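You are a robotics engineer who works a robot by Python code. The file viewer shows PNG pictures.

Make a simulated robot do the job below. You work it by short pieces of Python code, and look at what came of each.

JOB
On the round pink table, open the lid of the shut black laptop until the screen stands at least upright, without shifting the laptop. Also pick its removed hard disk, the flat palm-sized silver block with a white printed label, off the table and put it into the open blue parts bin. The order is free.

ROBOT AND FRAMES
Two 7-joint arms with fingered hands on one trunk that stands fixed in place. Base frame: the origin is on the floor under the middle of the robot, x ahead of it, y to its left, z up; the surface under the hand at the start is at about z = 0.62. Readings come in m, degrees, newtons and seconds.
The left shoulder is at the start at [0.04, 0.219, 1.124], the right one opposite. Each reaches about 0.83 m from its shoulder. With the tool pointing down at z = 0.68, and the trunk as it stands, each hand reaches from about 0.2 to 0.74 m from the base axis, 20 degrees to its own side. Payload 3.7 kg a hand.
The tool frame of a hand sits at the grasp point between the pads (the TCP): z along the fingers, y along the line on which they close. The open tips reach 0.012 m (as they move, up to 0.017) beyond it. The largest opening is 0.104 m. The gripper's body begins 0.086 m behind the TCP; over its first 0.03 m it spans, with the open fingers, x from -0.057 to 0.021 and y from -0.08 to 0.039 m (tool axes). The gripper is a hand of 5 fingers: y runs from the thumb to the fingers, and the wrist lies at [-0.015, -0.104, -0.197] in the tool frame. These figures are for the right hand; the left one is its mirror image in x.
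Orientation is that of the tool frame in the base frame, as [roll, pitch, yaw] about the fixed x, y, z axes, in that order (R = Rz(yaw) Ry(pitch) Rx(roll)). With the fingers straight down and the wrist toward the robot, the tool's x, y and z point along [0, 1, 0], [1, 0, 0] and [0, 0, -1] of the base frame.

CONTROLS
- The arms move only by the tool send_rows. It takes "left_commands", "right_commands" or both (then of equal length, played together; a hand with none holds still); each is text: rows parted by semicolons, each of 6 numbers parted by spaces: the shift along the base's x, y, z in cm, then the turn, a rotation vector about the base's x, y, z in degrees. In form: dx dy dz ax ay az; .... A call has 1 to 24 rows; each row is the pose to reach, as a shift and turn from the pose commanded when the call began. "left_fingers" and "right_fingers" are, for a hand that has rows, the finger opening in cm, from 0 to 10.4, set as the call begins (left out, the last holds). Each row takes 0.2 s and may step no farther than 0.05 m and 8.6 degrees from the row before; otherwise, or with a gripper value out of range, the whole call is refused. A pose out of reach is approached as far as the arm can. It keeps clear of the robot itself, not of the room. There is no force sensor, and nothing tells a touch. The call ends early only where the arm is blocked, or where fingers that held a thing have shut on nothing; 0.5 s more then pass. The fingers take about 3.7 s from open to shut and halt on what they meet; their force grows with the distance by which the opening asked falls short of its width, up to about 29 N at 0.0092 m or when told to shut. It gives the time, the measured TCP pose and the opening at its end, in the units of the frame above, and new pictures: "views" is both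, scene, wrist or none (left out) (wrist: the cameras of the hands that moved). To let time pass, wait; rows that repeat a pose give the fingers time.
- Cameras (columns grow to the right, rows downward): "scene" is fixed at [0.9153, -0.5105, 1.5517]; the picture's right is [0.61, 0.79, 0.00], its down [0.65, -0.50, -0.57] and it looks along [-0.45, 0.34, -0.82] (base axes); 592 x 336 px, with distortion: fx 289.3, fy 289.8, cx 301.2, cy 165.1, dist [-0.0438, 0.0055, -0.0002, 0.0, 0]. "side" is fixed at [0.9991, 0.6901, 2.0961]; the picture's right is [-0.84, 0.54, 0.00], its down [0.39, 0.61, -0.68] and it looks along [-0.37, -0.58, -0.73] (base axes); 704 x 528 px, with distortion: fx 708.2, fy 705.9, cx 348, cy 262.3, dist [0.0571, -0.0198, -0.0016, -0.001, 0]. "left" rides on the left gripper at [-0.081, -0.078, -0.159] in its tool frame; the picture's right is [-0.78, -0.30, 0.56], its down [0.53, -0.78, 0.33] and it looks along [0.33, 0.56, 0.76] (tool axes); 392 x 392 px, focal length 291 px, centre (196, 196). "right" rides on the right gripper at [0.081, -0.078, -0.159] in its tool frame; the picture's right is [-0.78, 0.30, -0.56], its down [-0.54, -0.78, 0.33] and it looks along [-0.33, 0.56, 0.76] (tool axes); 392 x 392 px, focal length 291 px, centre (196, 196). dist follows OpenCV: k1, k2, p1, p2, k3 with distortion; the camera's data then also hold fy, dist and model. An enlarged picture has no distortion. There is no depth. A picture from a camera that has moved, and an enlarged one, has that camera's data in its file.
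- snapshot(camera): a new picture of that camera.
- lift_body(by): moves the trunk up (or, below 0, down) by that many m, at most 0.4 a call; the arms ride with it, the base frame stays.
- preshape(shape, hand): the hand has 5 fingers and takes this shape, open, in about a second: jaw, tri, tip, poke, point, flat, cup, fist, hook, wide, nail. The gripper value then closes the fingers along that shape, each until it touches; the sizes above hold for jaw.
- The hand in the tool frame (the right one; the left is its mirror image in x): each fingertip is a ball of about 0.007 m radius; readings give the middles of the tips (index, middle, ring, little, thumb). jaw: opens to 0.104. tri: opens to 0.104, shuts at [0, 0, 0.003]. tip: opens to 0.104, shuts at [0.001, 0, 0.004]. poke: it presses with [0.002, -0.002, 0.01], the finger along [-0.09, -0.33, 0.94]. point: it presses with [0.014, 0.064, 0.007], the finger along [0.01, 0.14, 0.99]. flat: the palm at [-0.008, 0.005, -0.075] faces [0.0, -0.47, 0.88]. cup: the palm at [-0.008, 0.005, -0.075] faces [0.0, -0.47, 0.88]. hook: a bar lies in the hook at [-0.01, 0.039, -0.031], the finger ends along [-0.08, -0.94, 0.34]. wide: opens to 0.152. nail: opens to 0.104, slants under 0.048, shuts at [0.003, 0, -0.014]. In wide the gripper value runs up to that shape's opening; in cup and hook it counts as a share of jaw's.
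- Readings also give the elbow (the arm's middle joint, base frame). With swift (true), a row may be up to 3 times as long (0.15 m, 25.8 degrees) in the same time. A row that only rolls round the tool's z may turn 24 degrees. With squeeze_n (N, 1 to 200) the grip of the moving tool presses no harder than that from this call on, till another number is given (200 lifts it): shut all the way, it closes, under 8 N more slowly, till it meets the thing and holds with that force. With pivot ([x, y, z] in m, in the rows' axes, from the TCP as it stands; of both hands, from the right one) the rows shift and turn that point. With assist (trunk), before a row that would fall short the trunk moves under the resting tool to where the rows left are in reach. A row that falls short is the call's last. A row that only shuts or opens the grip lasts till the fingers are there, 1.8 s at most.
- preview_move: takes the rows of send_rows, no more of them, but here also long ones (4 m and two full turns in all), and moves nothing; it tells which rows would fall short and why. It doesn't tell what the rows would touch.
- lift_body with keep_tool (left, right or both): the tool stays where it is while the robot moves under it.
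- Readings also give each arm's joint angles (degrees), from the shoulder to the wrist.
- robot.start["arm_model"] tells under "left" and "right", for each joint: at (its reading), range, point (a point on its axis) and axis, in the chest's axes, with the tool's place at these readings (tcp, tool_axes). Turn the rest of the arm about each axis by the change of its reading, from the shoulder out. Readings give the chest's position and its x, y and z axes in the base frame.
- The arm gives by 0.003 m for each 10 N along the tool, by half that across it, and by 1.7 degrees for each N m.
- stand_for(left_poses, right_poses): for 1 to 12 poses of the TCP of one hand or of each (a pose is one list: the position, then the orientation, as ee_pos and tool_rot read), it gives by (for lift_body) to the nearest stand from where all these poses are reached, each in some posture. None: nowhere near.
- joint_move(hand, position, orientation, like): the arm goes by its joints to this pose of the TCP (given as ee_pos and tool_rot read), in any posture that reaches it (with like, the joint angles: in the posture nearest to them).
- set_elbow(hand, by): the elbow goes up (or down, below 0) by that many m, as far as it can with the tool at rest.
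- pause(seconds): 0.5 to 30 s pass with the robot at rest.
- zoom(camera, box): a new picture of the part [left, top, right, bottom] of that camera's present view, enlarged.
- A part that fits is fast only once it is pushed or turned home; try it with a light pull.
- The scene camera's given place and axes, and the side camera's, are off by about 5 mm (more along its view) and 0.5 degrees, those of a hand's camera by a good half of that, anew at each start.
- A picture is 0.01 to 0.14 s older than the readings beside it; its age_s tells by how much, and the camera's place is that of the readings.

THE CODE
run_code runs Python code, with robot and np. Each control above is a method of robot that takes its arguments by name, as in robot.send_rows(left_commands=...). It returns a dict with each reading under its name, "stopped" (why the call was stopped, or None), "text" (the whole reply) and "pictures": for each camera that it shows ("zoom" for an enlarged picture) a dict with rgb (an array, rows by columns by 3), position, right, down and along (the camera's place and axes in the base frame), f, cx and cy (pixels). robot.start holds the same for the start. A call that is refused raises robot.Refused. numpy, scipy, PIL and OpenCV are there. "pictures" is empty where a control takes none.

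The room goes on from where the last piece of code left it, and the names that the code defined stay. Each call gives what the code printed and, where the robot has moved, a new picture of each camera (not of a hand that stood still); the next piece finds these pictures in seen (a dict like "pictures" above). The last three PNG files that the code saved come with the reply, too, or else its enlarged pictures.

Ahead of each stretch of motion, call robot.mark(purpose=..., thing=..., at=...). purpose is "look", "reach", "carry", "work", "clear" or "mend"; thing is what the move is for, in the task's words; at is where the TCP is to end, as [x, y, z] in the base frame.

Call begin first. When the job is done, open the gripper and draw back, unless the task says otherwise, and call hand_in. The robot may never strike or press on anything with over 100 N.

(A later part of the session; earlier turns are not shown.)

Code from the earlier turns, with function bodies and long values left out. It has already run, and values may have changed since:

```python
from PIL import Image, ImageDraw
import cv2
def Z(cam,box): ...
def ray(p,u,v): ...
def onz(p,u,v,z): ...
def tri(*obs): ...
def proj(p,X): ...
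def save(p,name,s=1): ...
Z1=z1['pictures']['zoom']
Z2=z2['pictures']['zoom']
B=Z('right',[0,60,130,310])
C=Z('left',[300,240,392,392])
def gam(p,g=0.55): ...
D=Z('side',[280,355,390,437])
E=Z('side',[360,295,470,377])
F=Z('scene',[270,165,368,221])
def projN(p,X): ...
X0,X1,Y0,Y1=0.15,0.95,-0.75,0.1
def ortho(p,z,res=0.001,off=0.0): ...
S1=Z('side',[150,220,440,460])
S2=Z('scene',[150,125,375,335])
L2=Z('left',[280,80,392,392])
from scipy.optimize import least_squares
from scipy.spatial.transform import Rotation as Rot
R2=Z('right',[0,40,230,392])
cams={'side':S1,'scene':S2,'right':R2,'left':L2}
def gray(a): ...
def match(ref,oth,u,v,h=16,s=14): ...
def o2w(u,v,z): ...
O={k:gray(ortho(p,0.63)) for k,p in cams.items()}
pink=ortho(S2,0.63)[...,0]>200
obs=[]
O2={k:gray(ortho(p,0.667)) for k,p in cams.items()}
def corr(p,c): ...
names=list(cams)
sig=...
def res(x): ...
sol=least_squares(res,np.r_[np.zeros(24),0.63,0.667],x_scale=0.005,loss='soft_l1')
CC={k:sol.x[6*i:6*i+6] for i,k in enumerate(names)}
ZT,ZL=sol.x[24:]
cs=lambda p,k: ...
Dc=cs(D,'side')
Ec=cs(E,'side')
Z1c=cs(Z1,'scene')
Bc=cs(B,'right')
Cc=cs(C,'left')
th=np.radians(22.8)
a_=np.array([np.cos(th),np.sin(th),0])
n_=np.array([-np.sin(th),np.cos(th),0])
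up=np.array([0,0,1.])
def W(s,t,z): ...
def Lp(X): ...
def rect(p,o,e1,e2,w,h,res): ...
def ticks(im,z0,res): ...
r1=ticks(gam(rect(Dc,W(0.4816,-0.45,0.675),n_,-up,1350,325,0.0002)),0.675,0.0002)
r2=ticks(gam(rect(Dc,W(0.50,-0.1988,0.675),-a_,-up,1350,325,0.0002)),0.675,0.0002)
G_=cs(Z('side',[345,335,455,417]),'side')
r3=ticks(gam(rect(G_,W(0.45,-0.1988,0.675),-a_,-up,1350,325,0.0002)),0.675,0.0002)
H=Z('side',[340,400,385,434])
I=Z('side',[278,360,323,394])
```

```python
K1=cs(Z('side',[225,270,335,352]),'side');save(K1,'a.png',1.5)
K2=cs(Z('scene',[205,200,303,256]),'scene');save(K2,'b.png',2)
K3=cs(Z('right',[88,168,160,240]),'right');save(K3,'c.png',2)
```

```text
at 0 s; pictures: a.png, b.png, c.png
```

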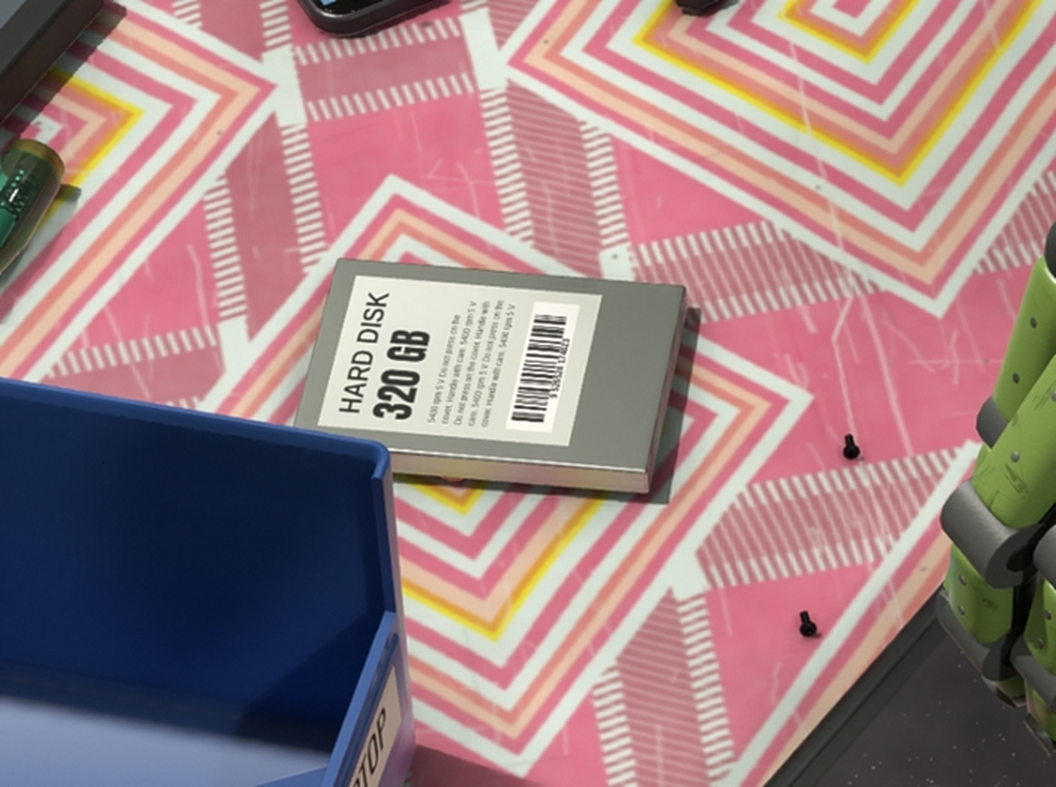

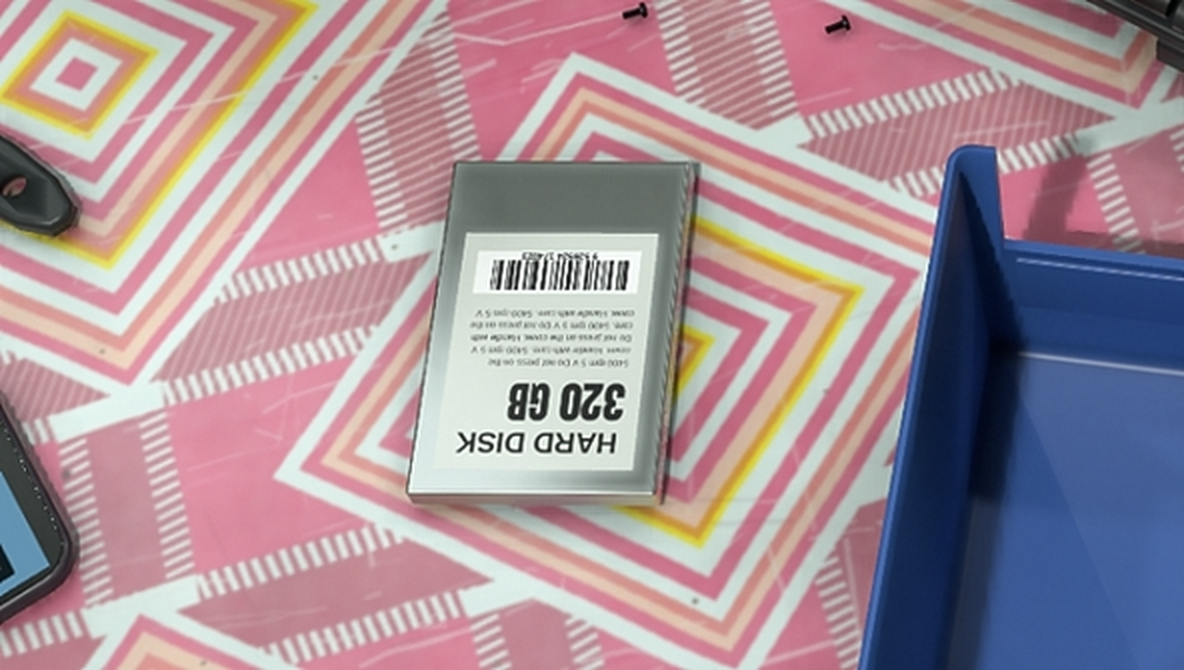

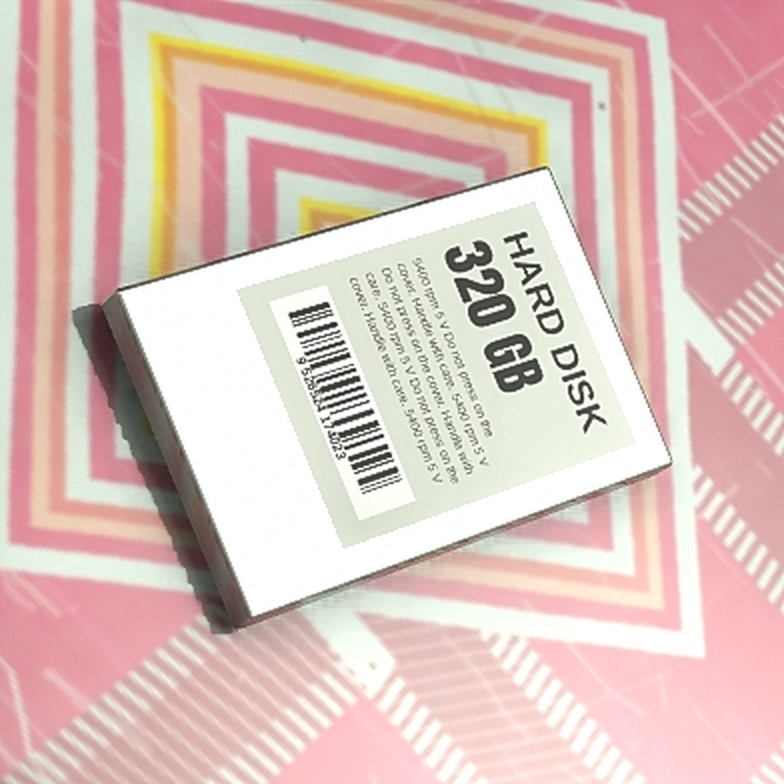

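```python
M1=cs(Z('side',[140,290,290,402]),'side');save(gam(M1,.7),'a.png',1.5)
M2=cs(Z('scene',[255,205,350,310]),'scene');save(gam(M2,.7),'b.png',2)
M3=cs(Z('right',[75,40,215,180]),'right');save(gam(M3,.7),'c.png',2)
```

```text
at 0 s; pictures: a.png, b.png, c.png
```

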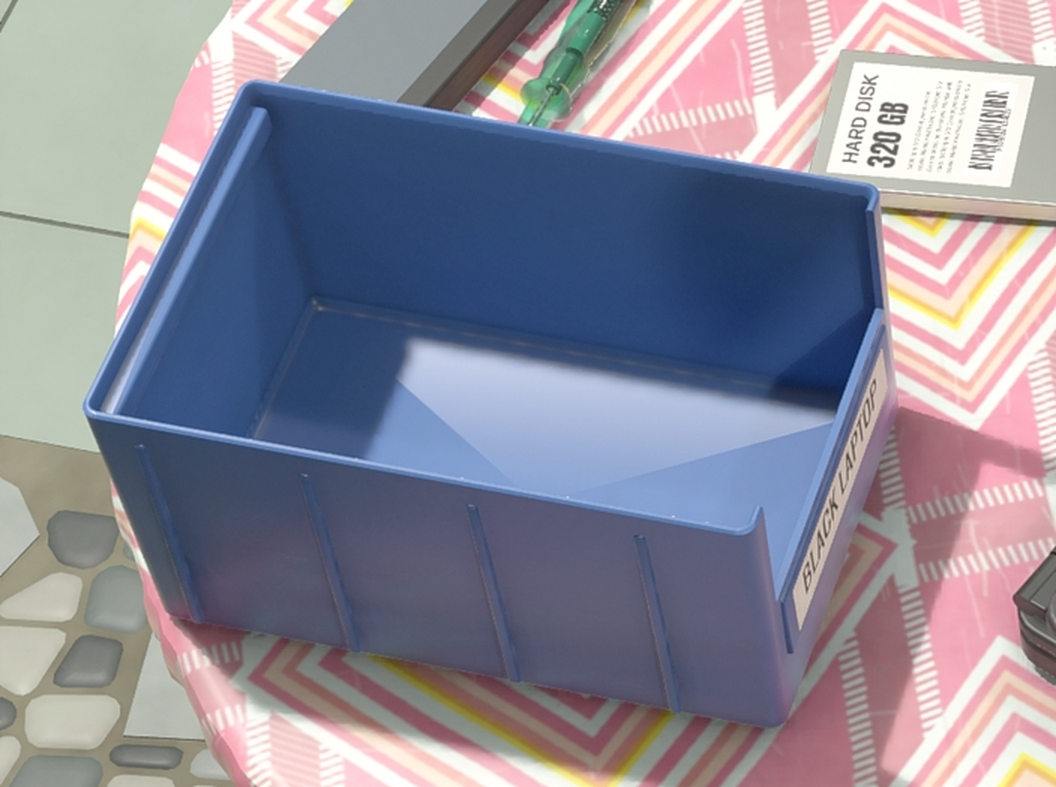

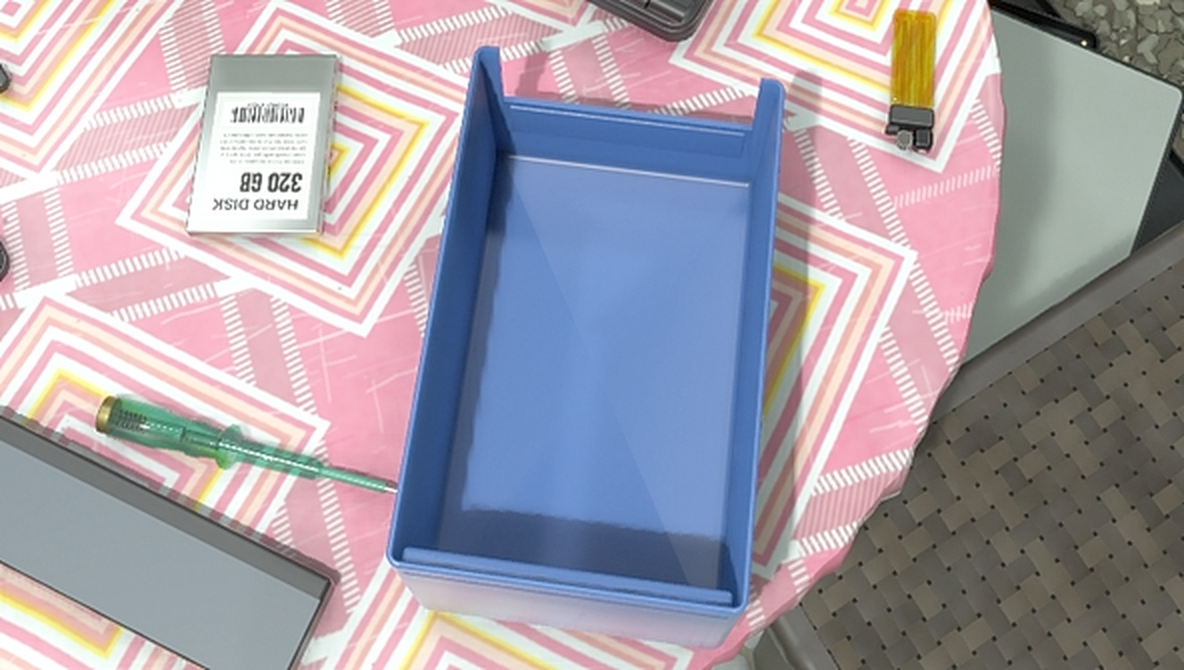

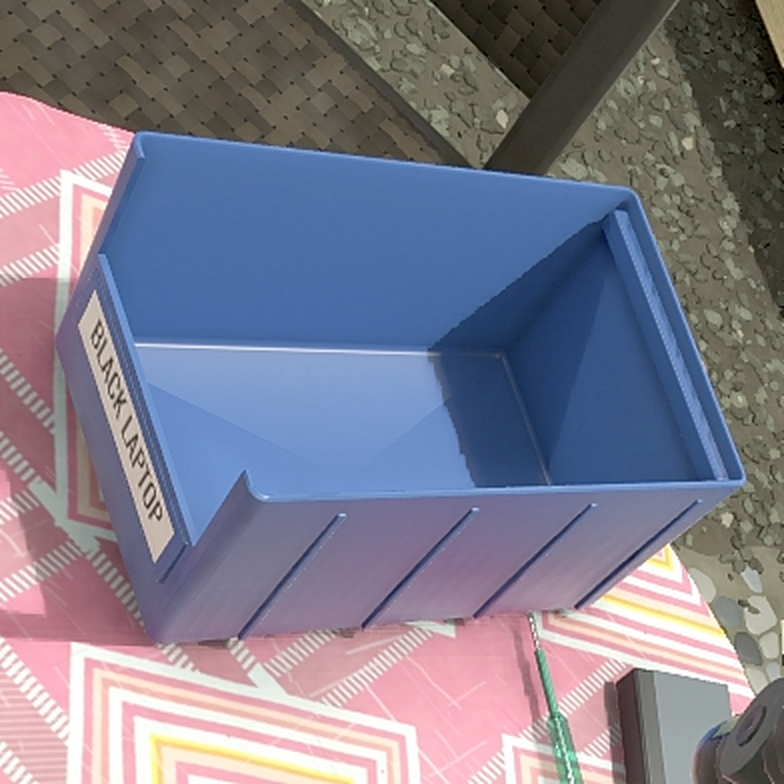

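```python
def T3(*o):
    X,e=tri(*[(p,u/s,v/s) for p,s,u,v in o]);print(X,np.round(e,4));return X
d1=T3((K1,1.5,685,286),(K2,2,454,162),(K3,2,251,617))
d2=T3((K1,1.5,646,470),(K2,2,689,163),(K3,2,117,290))
d3=T3((K2,2,656,493),(K3,2,551,166))
d4=T3((K1,1.5,338,259),(K2,2,407,492),(K3,2,672,463))
print(np.linalg.norm(d1-d2),np.linalg.norm(d2-d3),np.linalg.norm(d3-d4),np.linalg.norm(d4-d1))
DC=(d1+d2+d3+d4)/4;v=(d2-d1+d3-d4);print(DC,np.degrees(np.arctan2(v[1],v[0])));v=(d3-d2+d4-d1);print(np.degrees(np.arctan2(v[1],v[0])))
print('bin')
b1=T3((M1,1.5,878,186),(M2,2,475,48),(M3,2,256,500))
b2=T3((M1,1.5,752,533),(M2,2,783,82),(M3,2,136,132))
b3=T3((M1,1.5,85,412),(M2,2,745,612),(M3,2,636,190))
b4=T3((M1,1.5,243,83),(M2,2,388,566),(M3,2,746,484))
f1=T3((M1,1.5,878,311),(M2,2,505,98),(M3,2,189,543))
BC=(b1+b2+b3+b4)/4;v=(b4-b1+b3-b2);print(BC,np.degrees(np.arctan2(v[1],v[0])),np.linalg.norm(v)/2,np.linalg.norm(b1-b2))
print('floor');T3((M2,2,750,185),(M3,2,95,343))
```

```text
[ 0.4539 -0.416   0.6295] [0.0006 0.0008 0.0009]
[ 0.4973 -0.3624  0.6323] [0.0009 0.0013 0.0009]
[ 0.5751 -0.4246  0.6326] [0.0016 0.0016]
[ 0.5311 -0.4781  0.6292] [0.0005 0.0011 0.0013]
0.0690249479535188 0.09960279858458765 0.06938101875167824 0.09908259736590871
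[ 0.5143 -0.4203  0.6309] 50.85766775108119
-38.7106353779899
bin
[ 0.5865 -0.3242  0.7447] [0.0005 0.0007 0.0004]
[ 0.6909 -0.219   0.7456] [0.0015 0.0011 0.0014]
[ 0.8554 -0.3833  0.746 ] [0.0015 0.0013 0.0018]
[ 0.7526 -0.4883  0.7437] [0.0004 0.0011 0.0012]
[ 0.5958 -0.3153  0.6889] [0.0009 0.0004 0.001 ]
[ 0.7213 -0.3537  0.745 ] -44.805431969001575 0.23296649777095355 0.14819330592007982
floor
[ 0.6935 -0.235   0.6338] [0.0042 0.0042]
at 0 s; pictures: none, as the robot has not moved
```

```python
def Rdown(yaw):  # tool z down, tool y along heading yaw (deg)
    c,s=np.cos(np.radians(yaw)),np.sin(np.radians(yaw));y=np.array([c,s,0]);z=np.array([0,0,-1.]);return np.column_stack([np.cross(y,z),y,z])
def rv(ax,deg): return Rot.from_rotvec(np.array(ax,float)*np.radians(deg)).as_matrix()
def eul(R): return Rot.from_matrix(R).as_euler('xyz',degrees=True)
def Rof(e): return Rot.from_euler('xyz',e,degrees=True).as_matrix()
def pose(p,R): return [float(x) for x in p]+[float(x) for x in eul(R)]
bl=np.array([np.cos(np.radians(-44.8)),np.sin(np.radians(-44.8)),0])
def RL(pitch): return rv(a_,-pitch)@Rdown(22.8-90)
print(RL(30))
for off in (0.0,-0.015,-0.03):
    P=BC+bl*off;P[2]=0.638
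    r=robot.stand_for(right_poses=[pose([DC[0],DC[1],0.633],Rdown(51)),pose(P,Rdown(-44.8)),pose(P+[0,0,0.15],Rdown(-44.8)),pose(W(0.315,-0.44,0.647),rv(a_,15)@Rdown(20))],
      left_poses=[pose(W(0.315,-0.245,0.685),RL(30)),pose(W(0.315,-0.28,0.83),RL(60)),pose(W(0.315,-0.49,0.92),RL(65))])
    print(off,r['text'])
p=Z('scene',[135,35,233,120]);save(gam(p,.7),'a.png',2)
p=Z('side',[290,85,400,180]);save(gam(p,.7),'b.png',1.5)
p=Z('left',[150,280,262,392]);save(gam(p,.8),'c.png',2)
```

```text
[[ 0.9219  0.3356  0.1938]
 [ 0.3875 -0.7984 -0.4609]
 [ 0.      0.5    -0.866 ]]
0.0 by: None
-0.015 by: None
-0.03 by: None
at 0 s; pictures: scene, side, a.png, b.png, c.png
```

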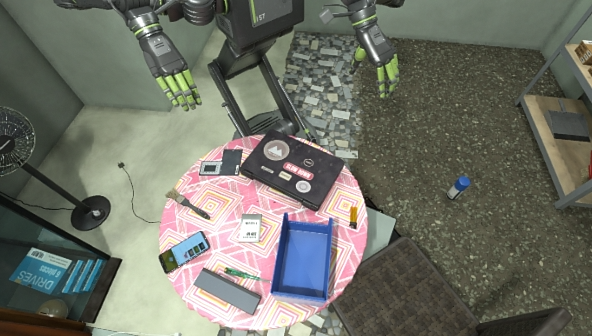

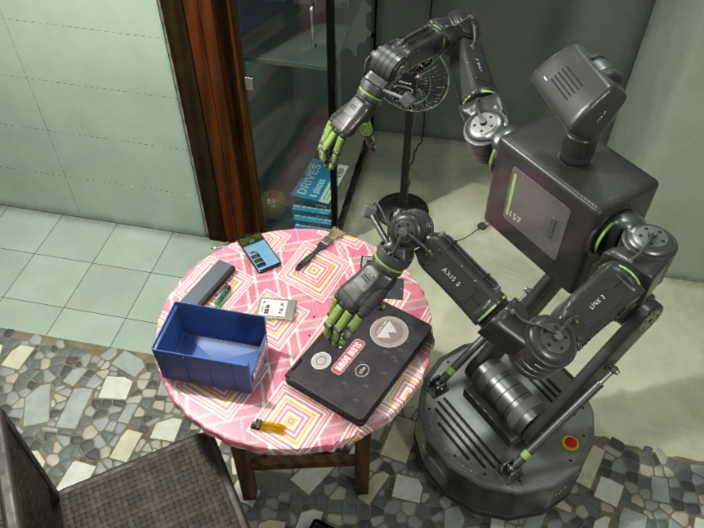

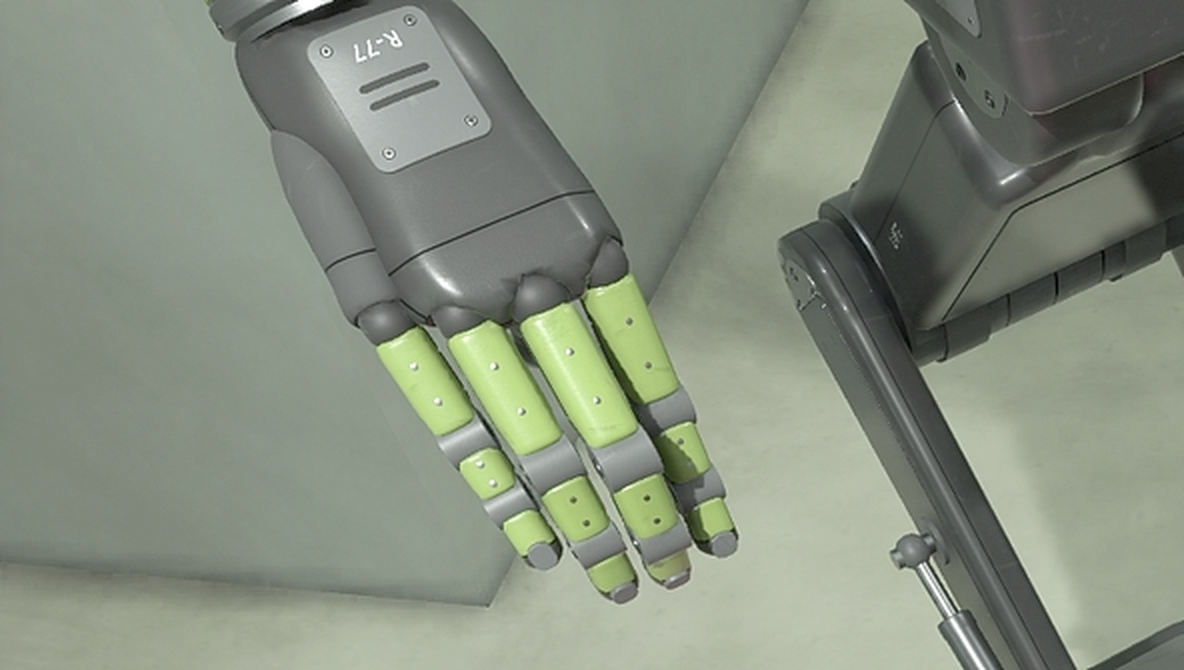

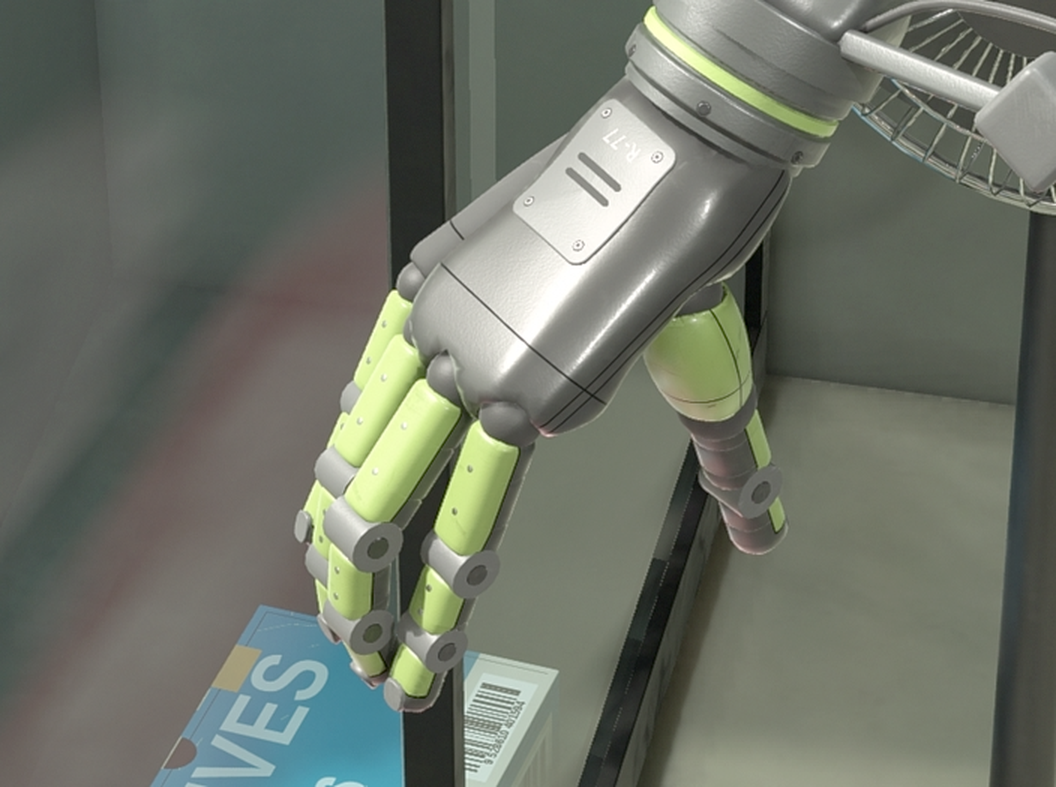

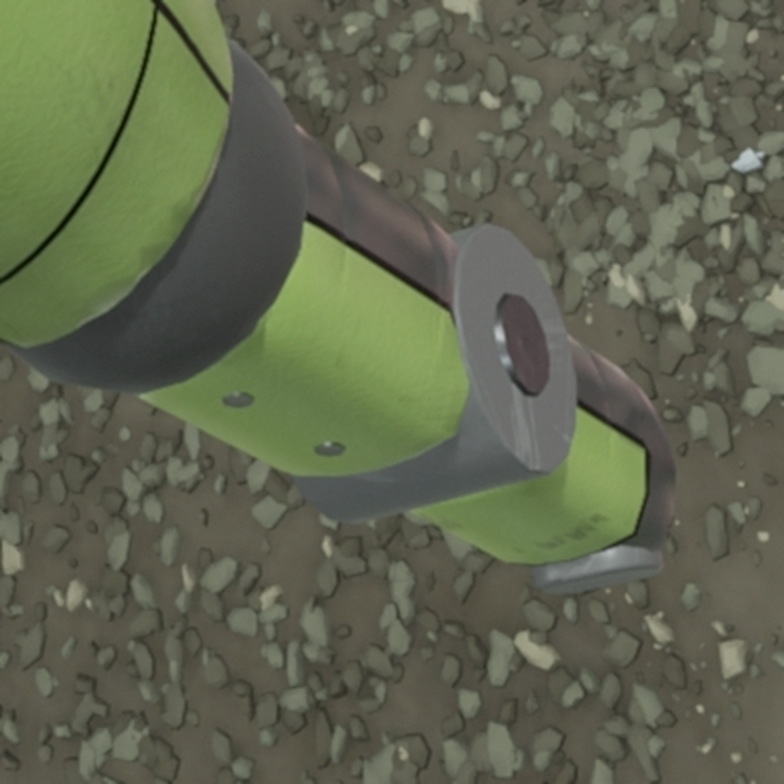

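```python
AM=robot.start['arm_model']
def fk(h,q,chest=np.array([0,-0.002,1.1237])):
    m=AM[h];R=np.eye(3);t=np.zeros(3);pts=[]
    for i in range(7):
        p=np.array(m['point'][i]);ax=np.array(m['axis'][i]);ax/=np.linalg.norm(ax)
        pts.append(R@p+t+chest)
        Ri=rv(ax,q[i]-m['at'][i]);t=t+R@(p-Ri@p);R=R@Ri
    return R@np.array(m['tcp'])+t+chest,R@np.array(m['tool_axes']).T,pts
def ik(h,p,R,q0,dz=0,w=1e-5):
    rg=np.array(AM[h]['range']);ch=np.array([0,-0.002,1.1237+dz]);q0=np.clip(q0,rg[:,0]+2.1,rg[:,1]-2.1)
    def f(q):
        P,Q,_=fk(h,q,ch);return np.r_[P-p,0.2*Rot.from_matrix(Q@R.T).as_rotvec(),w*(q-q0)]
    s=least_squares(f,q0,bounds=(rg[:,0]+2,rg[:,1]-2),max_nfev=60)
    return s.x,np.linalg.norm(s.fun[:6]),fk(h,s.x,ch)[2]
P=BC+bl*-0.015;P[2]=0.638
RP=[(np.array([DC[0],DC[1],0.633]),Rdown(51)),(P+[0,0,0.15],Rdown(-44.8)),(P,Rdown(-44.8)),(W(0.315,-0.44,0.647),rv(a_,15)@Rdown(20))]
LP=[(W(0.315,-0.245,0.685),RL(30)),(W(0.315,-0.28,0.83),RL(60)),(W(0.315,-0.49,0.92),RL(65))]
for p,R in RP: print('R',p,robot.stand_for(right_poses=[pose(p,R)])['text'])
for p,R in LP: print('L',p,robot.stand_for(left_poses=[pose(p,R)])['text'])
for dz in (0,-0.1,-0.2):
  for h,PP in (('right',RP),('left',LP)):
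    q=np.array(AM[h]['at'])
    for p,R in PP:
        q,e,pts=ik(h,p,R,q,dz);print(dz,h,np.round(q),round(e,4),pts[3])
```

```text
R [ 0.5143 -0.4203  0.633 ] by: -0.3
R [ 0.7107 -0.3431  0.788 ] by: None
R [ 0.7107 -0.3431  0.638 ] by: None
R [ 0.4609 -0.2836  0.647 ] by: 0.0
L [ 0.3853 -0.1038  0.685 ] by: 0.0
L [ 0.3989 -0.1361  0.83  ] by: 0.0
L [ 0.4803 -0.3296  0.92  ] by: -0.2
0 right [ 41.  43. -46.  37. 105. -57. -85.] 0.0 [ 0.2071 -0.4268  0.9524]
0 right [ 73.  16. -73.  22.  40. -59.  62.] 0.0 [ 0.3382 -0.288   1.0423]
0 right [ 62.   9. -81.   8.  40. -35.  71.] 0.038 [ 0.3189 -0.2515  0.9775]
0 right [ 41.  59. -76.  84.  86. -22.  -2.] 0.0 [ 0.1607 -0.4809  0.9916]
0 left [ 39.  25. -87.  92.  12.  -9.  32.] 0.0 [0.2271 0.3367 0.8962]
0 left [ 28.  24. -67.  98.  10.  10.  24.] 0.0 [0.1843 0.3309 0.8643]
0 left [ 45. -12. -66.  62.  11.  11.  26.] 0.0 [0.2621 0.1364 0.9131]
-0.1 right [ 44.  57. -50.  60. 105. -59. -67.] 0.0 [ 0.1772 -0.4766  0.8995]
-0.1 right [ 80.  22. -68.  37.  38. -73.  61.] 0.0 [ 0.3357 -0.3231  0.9778]
-0.1 right [ 71.   9. -69.   8.  37. -48.  59.] 0.0065 [ 0.3395 -0.251   0.9261]
-0.1 right [ 46.  68. -71.  99.  80. -33.  10.] 0.0 [ 0.1426 -0.5063  0.936 ]
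-0.1 left [ 51.  30. -89. 109.  17. -21.  39.] 0.0 [0.2617 0.3595 0.8458]
-0.1 left [ 36.  26. -66. 113.   9.  -6.  35.] 0.0 [0.2172 0.3439 0.7922]
-0.1 left [ 54. -10. -65.  73.   9.  -3.  35.] 0.0 [0.2929 0.1447 0.8477]
-0.2 right [ 52.  64. -51.  71. 104. -66. -57.] 0.0 [ 0.1673 -0.4978  0.8415]
-0.2 right [ 91.  22. -72.  36.  45. -80.  57.] 0.0 [ 0.3398 -0.3215  0.9349]
-0.2 right [ 77.  21. -74.  33.  42. -66.  64.] 0.0 [ 0.3358 -0.3146  0.8628]
-0.2 right [ 61.  74. -73. 107.  86. -43.  15.] 0.0 [ 0.1332 -0.5194  0.8802]
-0.2 left [ 63.  31. -85. 120.  30. -32.  38.] 0.0 [0.2898 0.3675 0.7968]
-0.2 left [ 49.  27. -64. 122.  17. -20.  40.] 0.0 [0.2647 0.3444 0.7384]
-0.2 left [ 66. -10. -64.  78.  17. -13.  39.] 0.0 [0.3256 0.1449 0.8082]
at 0 s; pictures: scene, side
```

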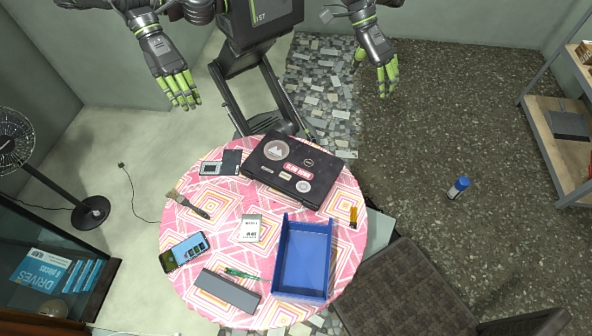

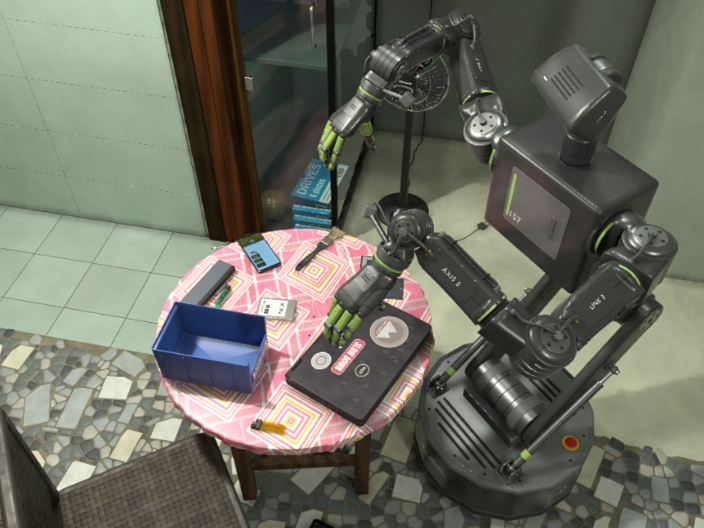

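```python
st=robot.start
CMD={h:[np.array(st[h+'_ee_pos']),Rof(st[h+'_tool_rot'])] for h in('left','right')}
def rowtxt(h,poses):
    p0,R0=CMD[h]
    return '; '.join(' '.join('%.3f'%x for x in np.r_[(p-p0)*100,np.degrees(Rot.from_matrix(R@R0.T).as_rotvec())]) for p,R in poses)
print(robot.preview_move(right_commands=rowtxt('right',[(RP[0][0]+[0,0,0.1],RP[0][1]),RP[0],(RP[0][0]+[0,0,0.16],Rdown(20)),RP[1],RP[2]]))['text'])
print(robot.preview_move(left_commands=rowtxt('left',LP))['text'])
```

```text
right hand would fall short: row 5 (row 5: joint 4 at its end (1 is at the shoulder); short by 0.113 m and 0.0 degrees; the last pose is in reach with the trunk moved by -0.15 m; with assist the robot looks for a place from which the rows are in reach)
right fingertips at the last pose, as now bent (base frame): [[0.754, -0.378, 0.637], [0.743, -0.391, 0.636], [0.731, -0.403, 0.64], [0.719, -0.412, 0.659], [0.667, -0.3, 0.638]]
every row is in reach
left fingertips at the last pose, as now bent (base frame): [[0.484, -0.355, 0.972], [0.501, -0.35, 0.972], [0.515, -0.34, 0.975], [0.522, -0.317, 0.98], [0.471, -0.307, 0.866]]
at 0 s; pictures: scene, side
```

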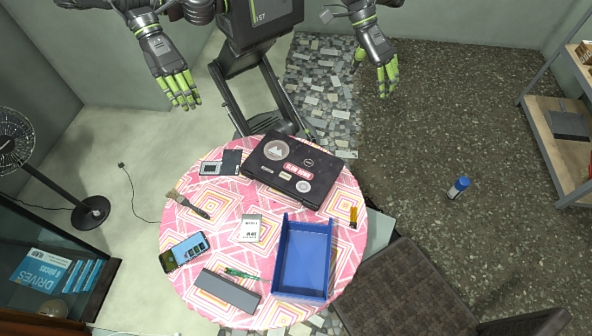

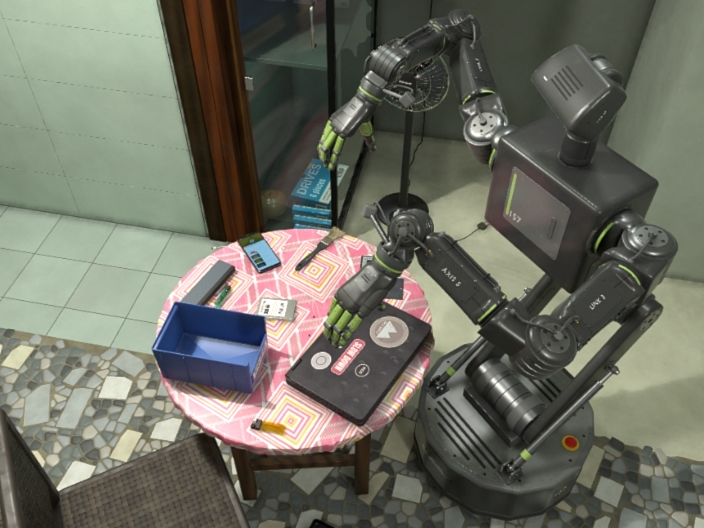

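```python
SC=cs(st['pictures']['scene'],'scene');SD=cs(st['pictures']['side'],'side')
print(onz(SC,92,213,0.03),onz(SD,403,210,0.03),tri((SC,5,140),(SD,415,82)))
```

```text
[-0.3873 -1.0619  0.03  ] [-0.4037 -1.0551  0.03  ] (array([-0.3923, -1.0294,  0.679 ]), [0.0012869704361704326, 0.001286970436170265])
at 0 s; pictures: none, as the robot has not moved
```

```python
robot.mark(purpose='reach',thing='hard disk',at=[0.514,-0.420,0.633])
r=robot.lift_body(by=-0.21);print(r['text'])
def sync(r,hs=('left','right')):
    for h in hs: CMD[h]=[np.array(r[h+'_ee_pos']),Rof(r[h+'_tool_rot'])]
sync(r);last=r
```

```text
clock: 2.9
left_ee_pos: [0.5403, 0.0001, 0.833]
left_tool_rot: [180.0, 0.0, 90.2]
left_opening: 0.1037
left_shape: jaw
left_fingertips: [[-0.0058, 0.0577, 0.0029], [0.0108, 0.0583, 0.0043], [0.0281, 0.0602, -0.0004], [0.0426, 0.0573, -0.0189], [-0.0001, -0.0583, 0.0028]]
left_joint angles: [90.3, 13.8, -68.5, 90.1, 54.0, -99.4, 66.5]
left_elbow: [0.3526, 0.2767, 0.9215]
right_ee_pos: [0.2928, -0.3947, 0.8524]
right_tool_rot: [-180.0, -0.1, 90.1]
right_opening: 0.1035
right_shape: jaw
right_fingertips: [[0.0064, 0.0581, 0.0022], [-0.0121, 0.0585, 0.0044], [-0.0277, 0.0593, -0.0007], [-0.0432, 0.0564, -0.0194], [-0.0004, -0.059, 0.0028]]
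right_joint angles: [63.5, 120.0, -39.8, 134.0, 103.8, -65.1, 24.1]
right_elbow: [-0.0874, -0.4998, 0.993]
trunk travel left (down, up): [-0.152, 0.32]
chest position: [0.0003, -0.002, 0.9137]
chest axes: [[1.0, 0.0, 0.0], [0.0, 1.0, 0.0019], [0.0, -0.0019, 1.0]]
at 3 s; pictures: scene, right, left, side
```

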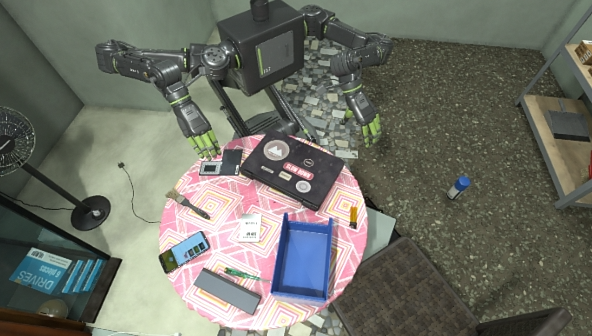

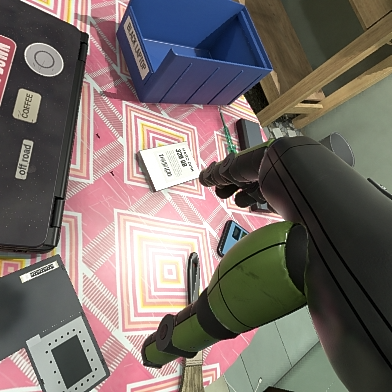

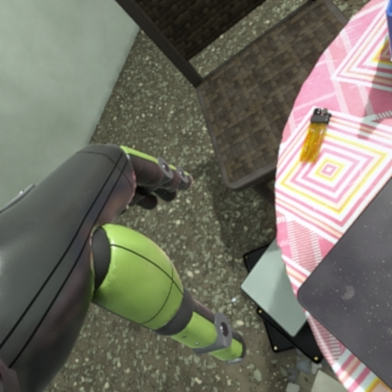

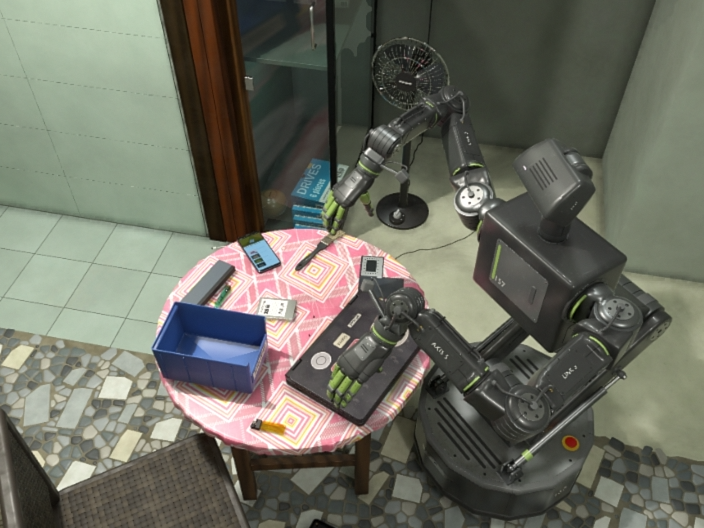

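```python
VIEWS=[('side',S1),('scene',S2),('right',R2),('left',L2)]
VIEWS+=[('right',seen['right']),('left',Z('left',[260,100,392,392])),('side',Z('side',[150,220,440,460]))]
from scipy.spatial.transform import Slerp
from scipy.interpolate import PchipInterpolator
def path(h,way,n=None,step=0.035,ang=7.0,ease=True):
    P=np.array([CMD[h][0]]+[w[0] for w in way]);Rs=Rot.from_matrix([CMD[h][1]]+[w[1] for w in way])
    d=np.maximum(np.linalg.norm(np.diff(P,axis=0),axis=1)/step,np.degrees((Rs[1:]*Rs[:-1].inv()).magnitude())/ang)+1e-6
    u=np.r_[0,np.cumsum(d)]
    if n is None: n=max(2,int(np.ceil(u[-1]*(1.15 if ease else 1))))
    t=np.arange(1,n+1)/n
    if ease: t=t-0.25*np.sin(2*np.pi*t)/(2*np.pi)
    t=np.clip(t*u[-1],0,u[-1])
    return list(zip(PchipInterpolator(u,P)(t),Slerp(u,Rs)(t).as_matrix()))
def go(left=None,right=None,preview=False,**kw):
    global last
    a={}
    if left: a['left_commands']=rowtxt('left',left)
    if right: a['right_commands']=rowtxt('right',right)
    if preview:
        t=robot.preview_move(**a)['text'];print(t);return 'short' not in t
    r=robot.send_rows(**a,**kw);last=r
    print('t',r['clock'],'stopped',r['stopped'],'chest',r['chest position'])
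    for h,ps in (('left',left),('right',right)):
        if ps:
            CMD[h]=[np.array(ps[-1][0]),ps[-1][1]]
            print(h,'cmd',CMD[h][0],eul(CMD[h][1]),'meas',r[h+'_ee_pos'],r[h+'_tool_rot'],'open',r[h+'_opening'],'\n tips',r[h+'_fingertips'],'\n q',r[h+'_joint angles'],'elbow',r[h+'_elbow'])
    if r['stopped']: print(r['text'])
    return r
def tips(h,r=None):
    r=r or last;return np.array(r[h+'_ee_pos'])+np.array(r[h+'_fingertips'])@Rof(r[h+'_tool_rot']).T
RG=Rdown(51)
PG=DC+RG[:,0]*0.002;PG[2]=0.675
ps=path('right',[(PG+[-0.04,0,0.06],Rdown(45)),(PG,RG)])
if go(right=ps,preview=True): r=go(right=ps,right_fingers=9.2)
```

```text
every row is in reach
right fingertips at the last pose, as now bent (base frame): [[0.544, -0.37, 0.672], [0.558, -0.38, 0.671], [0.571, -0.39, 0.675], [0.581, -0.401, 0.694], [0.475, -0.464, 0.673]]
t 5.3 stopped None chest [0.0019, -0.0015, 0.9144]
right cmd [ 0.5128 -0.419   0.675 ] [180.   0. 141.] meas [0.5129, -0.4177, 0.6728] [179.8, -0.1, 140.8] open 0.0915 
 tips [[0.0056, 0.0526, 0.0043], [-0.0104, 0.0543, 0.004], [-0.0273, 0.0539, 0.0003], [-0.0425, 0.0535, -0.0167], [-0.0002, -0.0541, 0.0022]] 
 q [54.7, 65.6, -46.0, 74.7, 101.8, -72.2, -50.9] elbow [0.1651, -0.5025, 0.8426]
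at 5 s; pictures: scene, right, side, 044_zoom.png, 045_zoom.png
```

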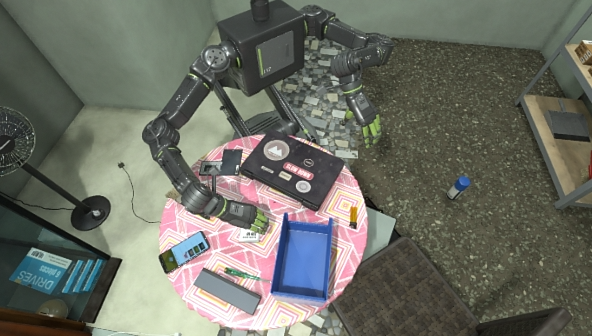

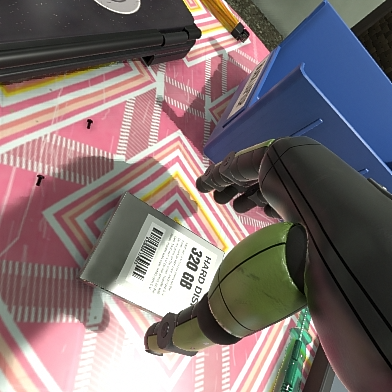

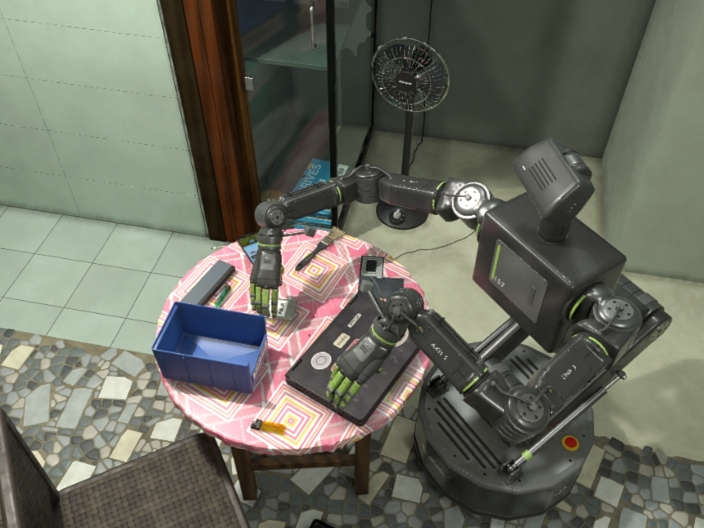

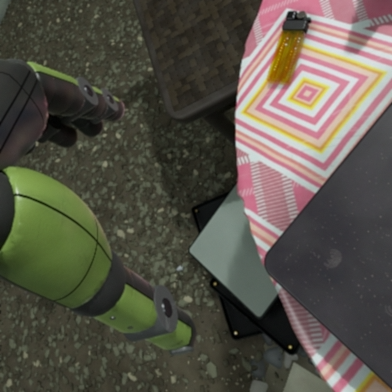

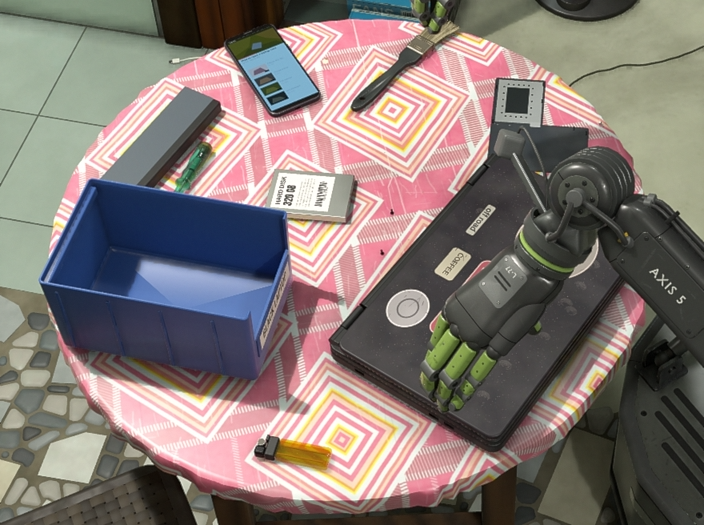

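```python
VIEWS.append(('right',seen['right']))
REAR=Z('right',[0,0,200,120]);REAR2=Z('right',[110,0,200,90])
HIST={'right':[np.zeros(3),np.array(last['right_ee_pos'])-CMD['right'][0]],'left':[np.zeros(3)]}
def corr2(p,c,e=None):
    M=np.column_stack([p['right'],p['down'],p['along']]);c2=np.r_[M@c[:3],M@c[3:]]
    if e is not None: c2=c2+e
    return corr(p,c2)
KC={}
for k,p in VIEWS[:4]:
    M=np.column_stack([p['right'],p['down'],p['along']]);KC[k]=np.r_[M.T@CC[k][:3],M.T@CC[k][3:]]
def BA():
    global KC,ZT,ZL,VE
    V=[corr2(p,KC[k]) for k,p in VIEWS]
    ob=[]
    for l,z in enumerate((ZT,ZL)):
        O=[gray(ortho(p,z)) for p in V];col=ortho(V[1],z);pk=col[...,0]>200
        for v in range(90,800,12):
            for u in range(30,700,12):
                X=o2w(u,v,z);s,t,_=Lp(X)
                if l==0 and ((u-350)**2+(v-450)**2>335**2 or pk[v-14:v+15,u-14:u+15].mean()<0.97): continue
                if l==1 and not(0.17<s<0.46 and -0.395<t<-0.22): continue
                o={1:projN(V[1],X)}
                for i in range(len(V)):
                    if i==1: continue
                    m=match(O[1],O[i],u,v,h=14,s=8)
                    if m: o[i]=projN(V[i],o2w(m[0],m[1],z))
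                if len(o)>1: ob.append((o,l))
    nv=len(V);print([sum(i in o for o,_ in ob) for i in range(nv)])
    idx=[np.array([j for j,(o,l) in enumerate(ob) if i in o],int) for i in range(nv)]
    lv=np.array([l for o,l in ob]);cnt=np.array([len(o) for o,l in ob])
    dirs=[np.array([ray(VIEWS[i][1],*ob[j][0][i])[1] for j in idx[i]]).reshape(-1,3) for i in range(nv)]
    Ms=[np.column_stack([p['right'],p['down'],p['along']]) for k,p in VIEWS]
    sg={'side':[.004,.004,.007]+[np.radians(.4)]*3,'scene':[.004,.004,.007]+[np.radians(.4)]*3,'right':[.002,.002,.004]+[np.radians(.25)]*3,'left':[.002,.002,.004]+[np.radians(.25)]*3}
    def f(x):
        r=[x[6*i:6*i+6]/np.array(sg[k]) for i,k in enumerate(names)];pts=[];S=np.zeros((len(ob),2))
        for i,(k,p) in enumerate(VIEWS):
            c=x[6*names.index(k):][:6];e=x[26+6*i:32+6*i]
            r.append(e/(np.array([.0008]*3+[np.radians(.1)]*3) if k in('left','right') else 1e-5))
            o=p['position']+Ms[i]@c[:3]+e[:3];d=dirs[i]@Rot.from_rotvec(Ms[i]@c[3:]+e[3:]).as_matrix().T
            q=(o+d*((x[24+lv[idx[i]]]-o[2])/d[:,2])[:,None])[:,:2];pts.append(q);S[idx[i]]+=q
        S/=cnt[:,None]
        e=np.concatenate([(pts[i]-S[idx[i]]).ravel() for i in range(nv)])/0.0003
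        return np.r_[np.concatenate(r),np.sign(e)*np.sqrt(np.log1p(e*e))]
    x0=np.r_[np.concatenate([KC[k] for k in names]),ZT,ZL,np.zeros(6*nv)]
    s=least_squares(f,x0,x_scale=0.003,max_nfev=60)
    KC={k:s.x[6*i:6*i+6] for i,k in enumerate(names)};ZT,ZL=s.x[24:26];VE=s.x[26:].reshape(-1,6)
    print(s.x[:24].reshape(4,6),ZT,ZL,'sd',np.sqrt(np.diag(np.linalg.inv(s.jac.T@s.jac)))[24:26],'res',np.median(abs(s.fun[24+6*nv:])));print(VE)
BA()
def raw(p,k):
    q=dict(p)
    for a in('position','right','down','along'): q[a]=st['pictures'][k][a]
    return q
cs=lambda p,k: corr2(p,KC[k])
k1=cs(raw(K1,'side'),'side');k2=cs(raw(K2,'scene'),'scene')
dd=[onz(k2,u/2,v/2,ZT+0.0092) for u,v in [(453,161),(691,162),(657,494),(406,493)]]
print(np.array(dd),np.mean(dd,0),np.linalg.norm(dd[0]-dd[1]),np.linalg.norm(dd[1]-dd[2]))
save(gam(REAR),'a.png',2.5);save(gam(REAR2),'b.png',2)
```

```text
[204, 267, 106, 29, 89, 14, 177, 4]
[[-0.0017  0.0007 -0.001  -0.0049  0.0035  0.0051]
 [ 0.0061 -0.0054  0.0019 -0.0111 -0.0051  0.0053]
 [-0.0005 -0.0002  0.0046 -0.0047  0.0013 -0.0009]
 [ 0.0003 -0.0008 -0.0022 -0.0006  0.0002 -0.0033]] 0.621338353547585 0.6598125738775915 sd [0.0023 0.0022] res 0.13076446607332265
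[[ 0.      0.     -0.      0.     -0.     -0.    ]
 [-0.      0.      0.     -0.     -0.     -0.    ]
 [-0.0004  0.0002 -0.0004 -0.0004  0.0002  0.0001]
 [ 0.0001  0.0001  0.0001  0.0002 -0.0003  0.0006]
 [ 0.0005 -0.0005  0.0005 -0.0002  0.0005 -0.0007]
 [-0.0001 -0.0003 -0.     -0.0005  0.0002 -0.0002]
 [-0.     -0.      0.     -0.      0.      0.    ]
 [-0.0003  0.0001 -0.0003  0.0001 -0.      0.0002]]
[[ 0.4552 -0.4157  0.6305]
 [ 0.4982 -0.3608  0.6305]
 [ 0.5757 -0.4229  0.6305]
 [ 0.5329 -0.4777  0.6305]] [ 0.5155 -0.4193  0.6305] 0.06980300514524196 0.09930256211876995
at 5 s; pictures: a.png, b.png
```

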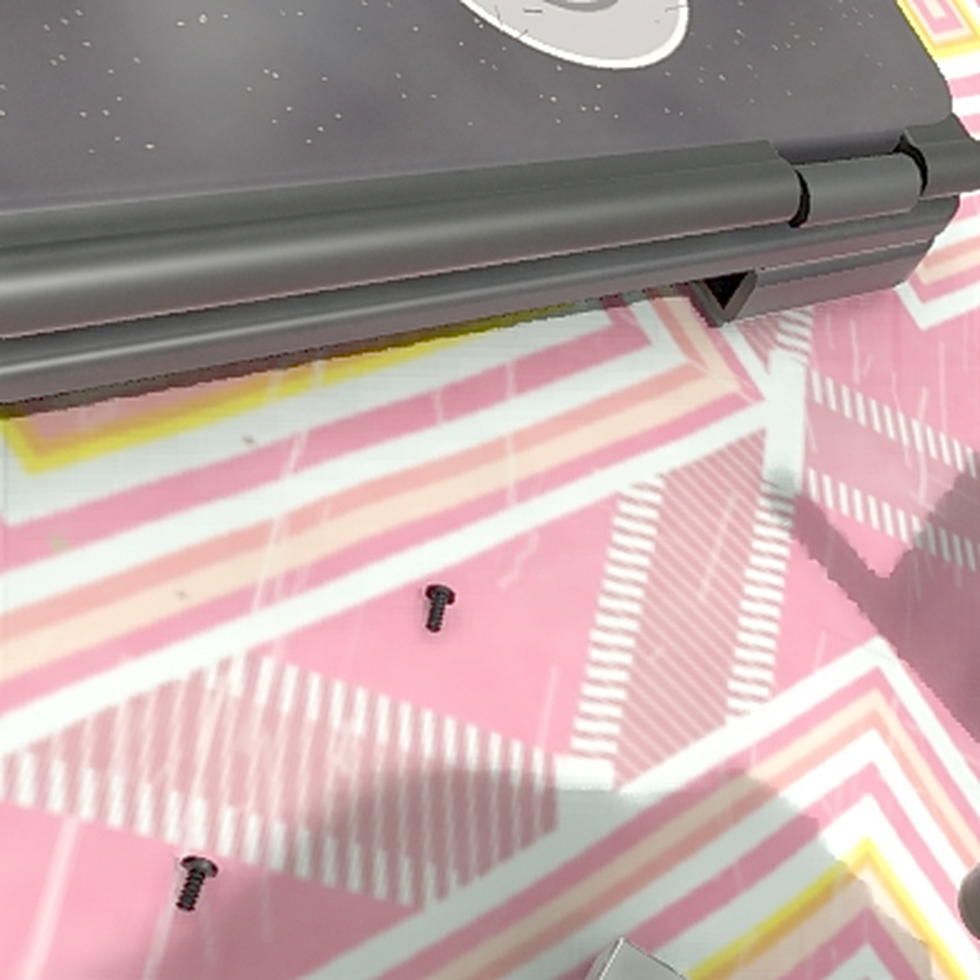

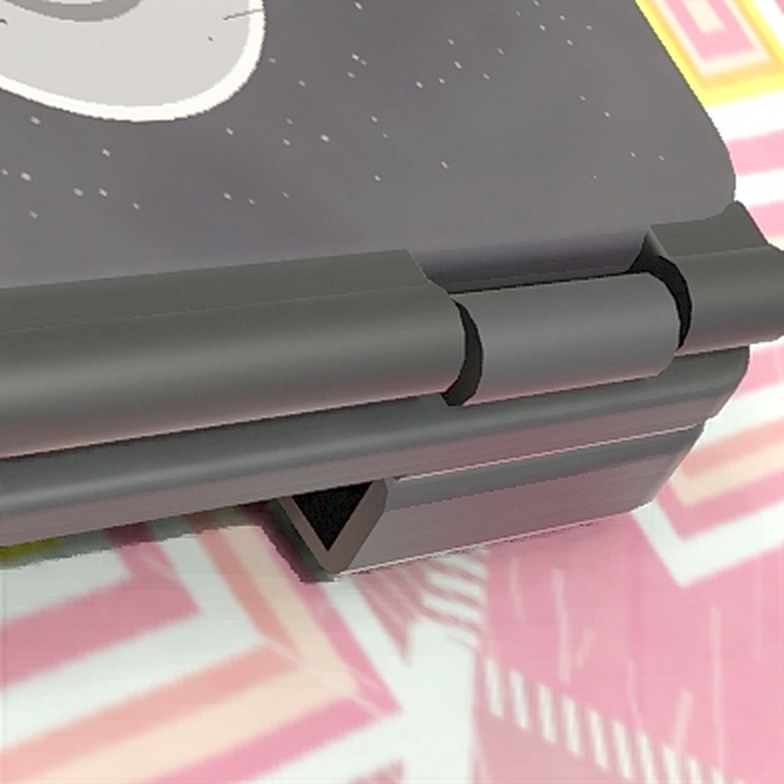

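```python
def look(cam,X,half,pts=(),s=2,rad=0.007,g=.7,e=None):
    base=cs(st['pictures'][cam],cam) if cam in('scene','side') else cs(robot.snapshot(camera=cam)['pictures'][cam],cam)
    u,v=proj(base,X);Hh,Ww=base['rgb'].shape[:2];hv=half*Hh/Ww
    p=corr2(Z(cam,[max(0,int(u-half)),max(0,int(v-hv)),min(Ww,int(u+half)),min(Hh,int(v+hv))]),KC[cam],e)
    im=Image.fromarray(gam(p,g));im=im.resize((int(im.width*s),int(im.height*s)),Image.LANCZOS);dr=ImageDraw.Draw(im)
    for P in pts:
        c=proj(p,P)*s;rr=rad*p['f']/((P-p['position'])@p['along'])*s
        dr.ellipse([c[0]-rr,c[1]-rr,c[0]+rr,c[1]+rr],outline=(0,255,255));dr.point(tuple(c),fill=(255,0,0))
    return p,im
TP=tips('right');print(TP)
pa,im=look('side',TP[1],30,TP,1.5);im.save('a.png')
pb,im=look('scene',TP[:].mean(0),30,TP,2);im.save('b.png')
pc,im=look('right',(TP[0]+TP[4])/2,110,TP,2.5);im.save('c.png')
```

```text
[[ 0.5418 -0.3734  0.6687]
 [ 0.5553 -0.3822  0.669 ]
 [ 0.5681 -0.3932  0.6726]
 [ 0.5796 -0.4032  0.6896]
 [ 0.4789 -0.4597  0.6704]]
at 5 s; pictures: a.png, b.png, c.png
```

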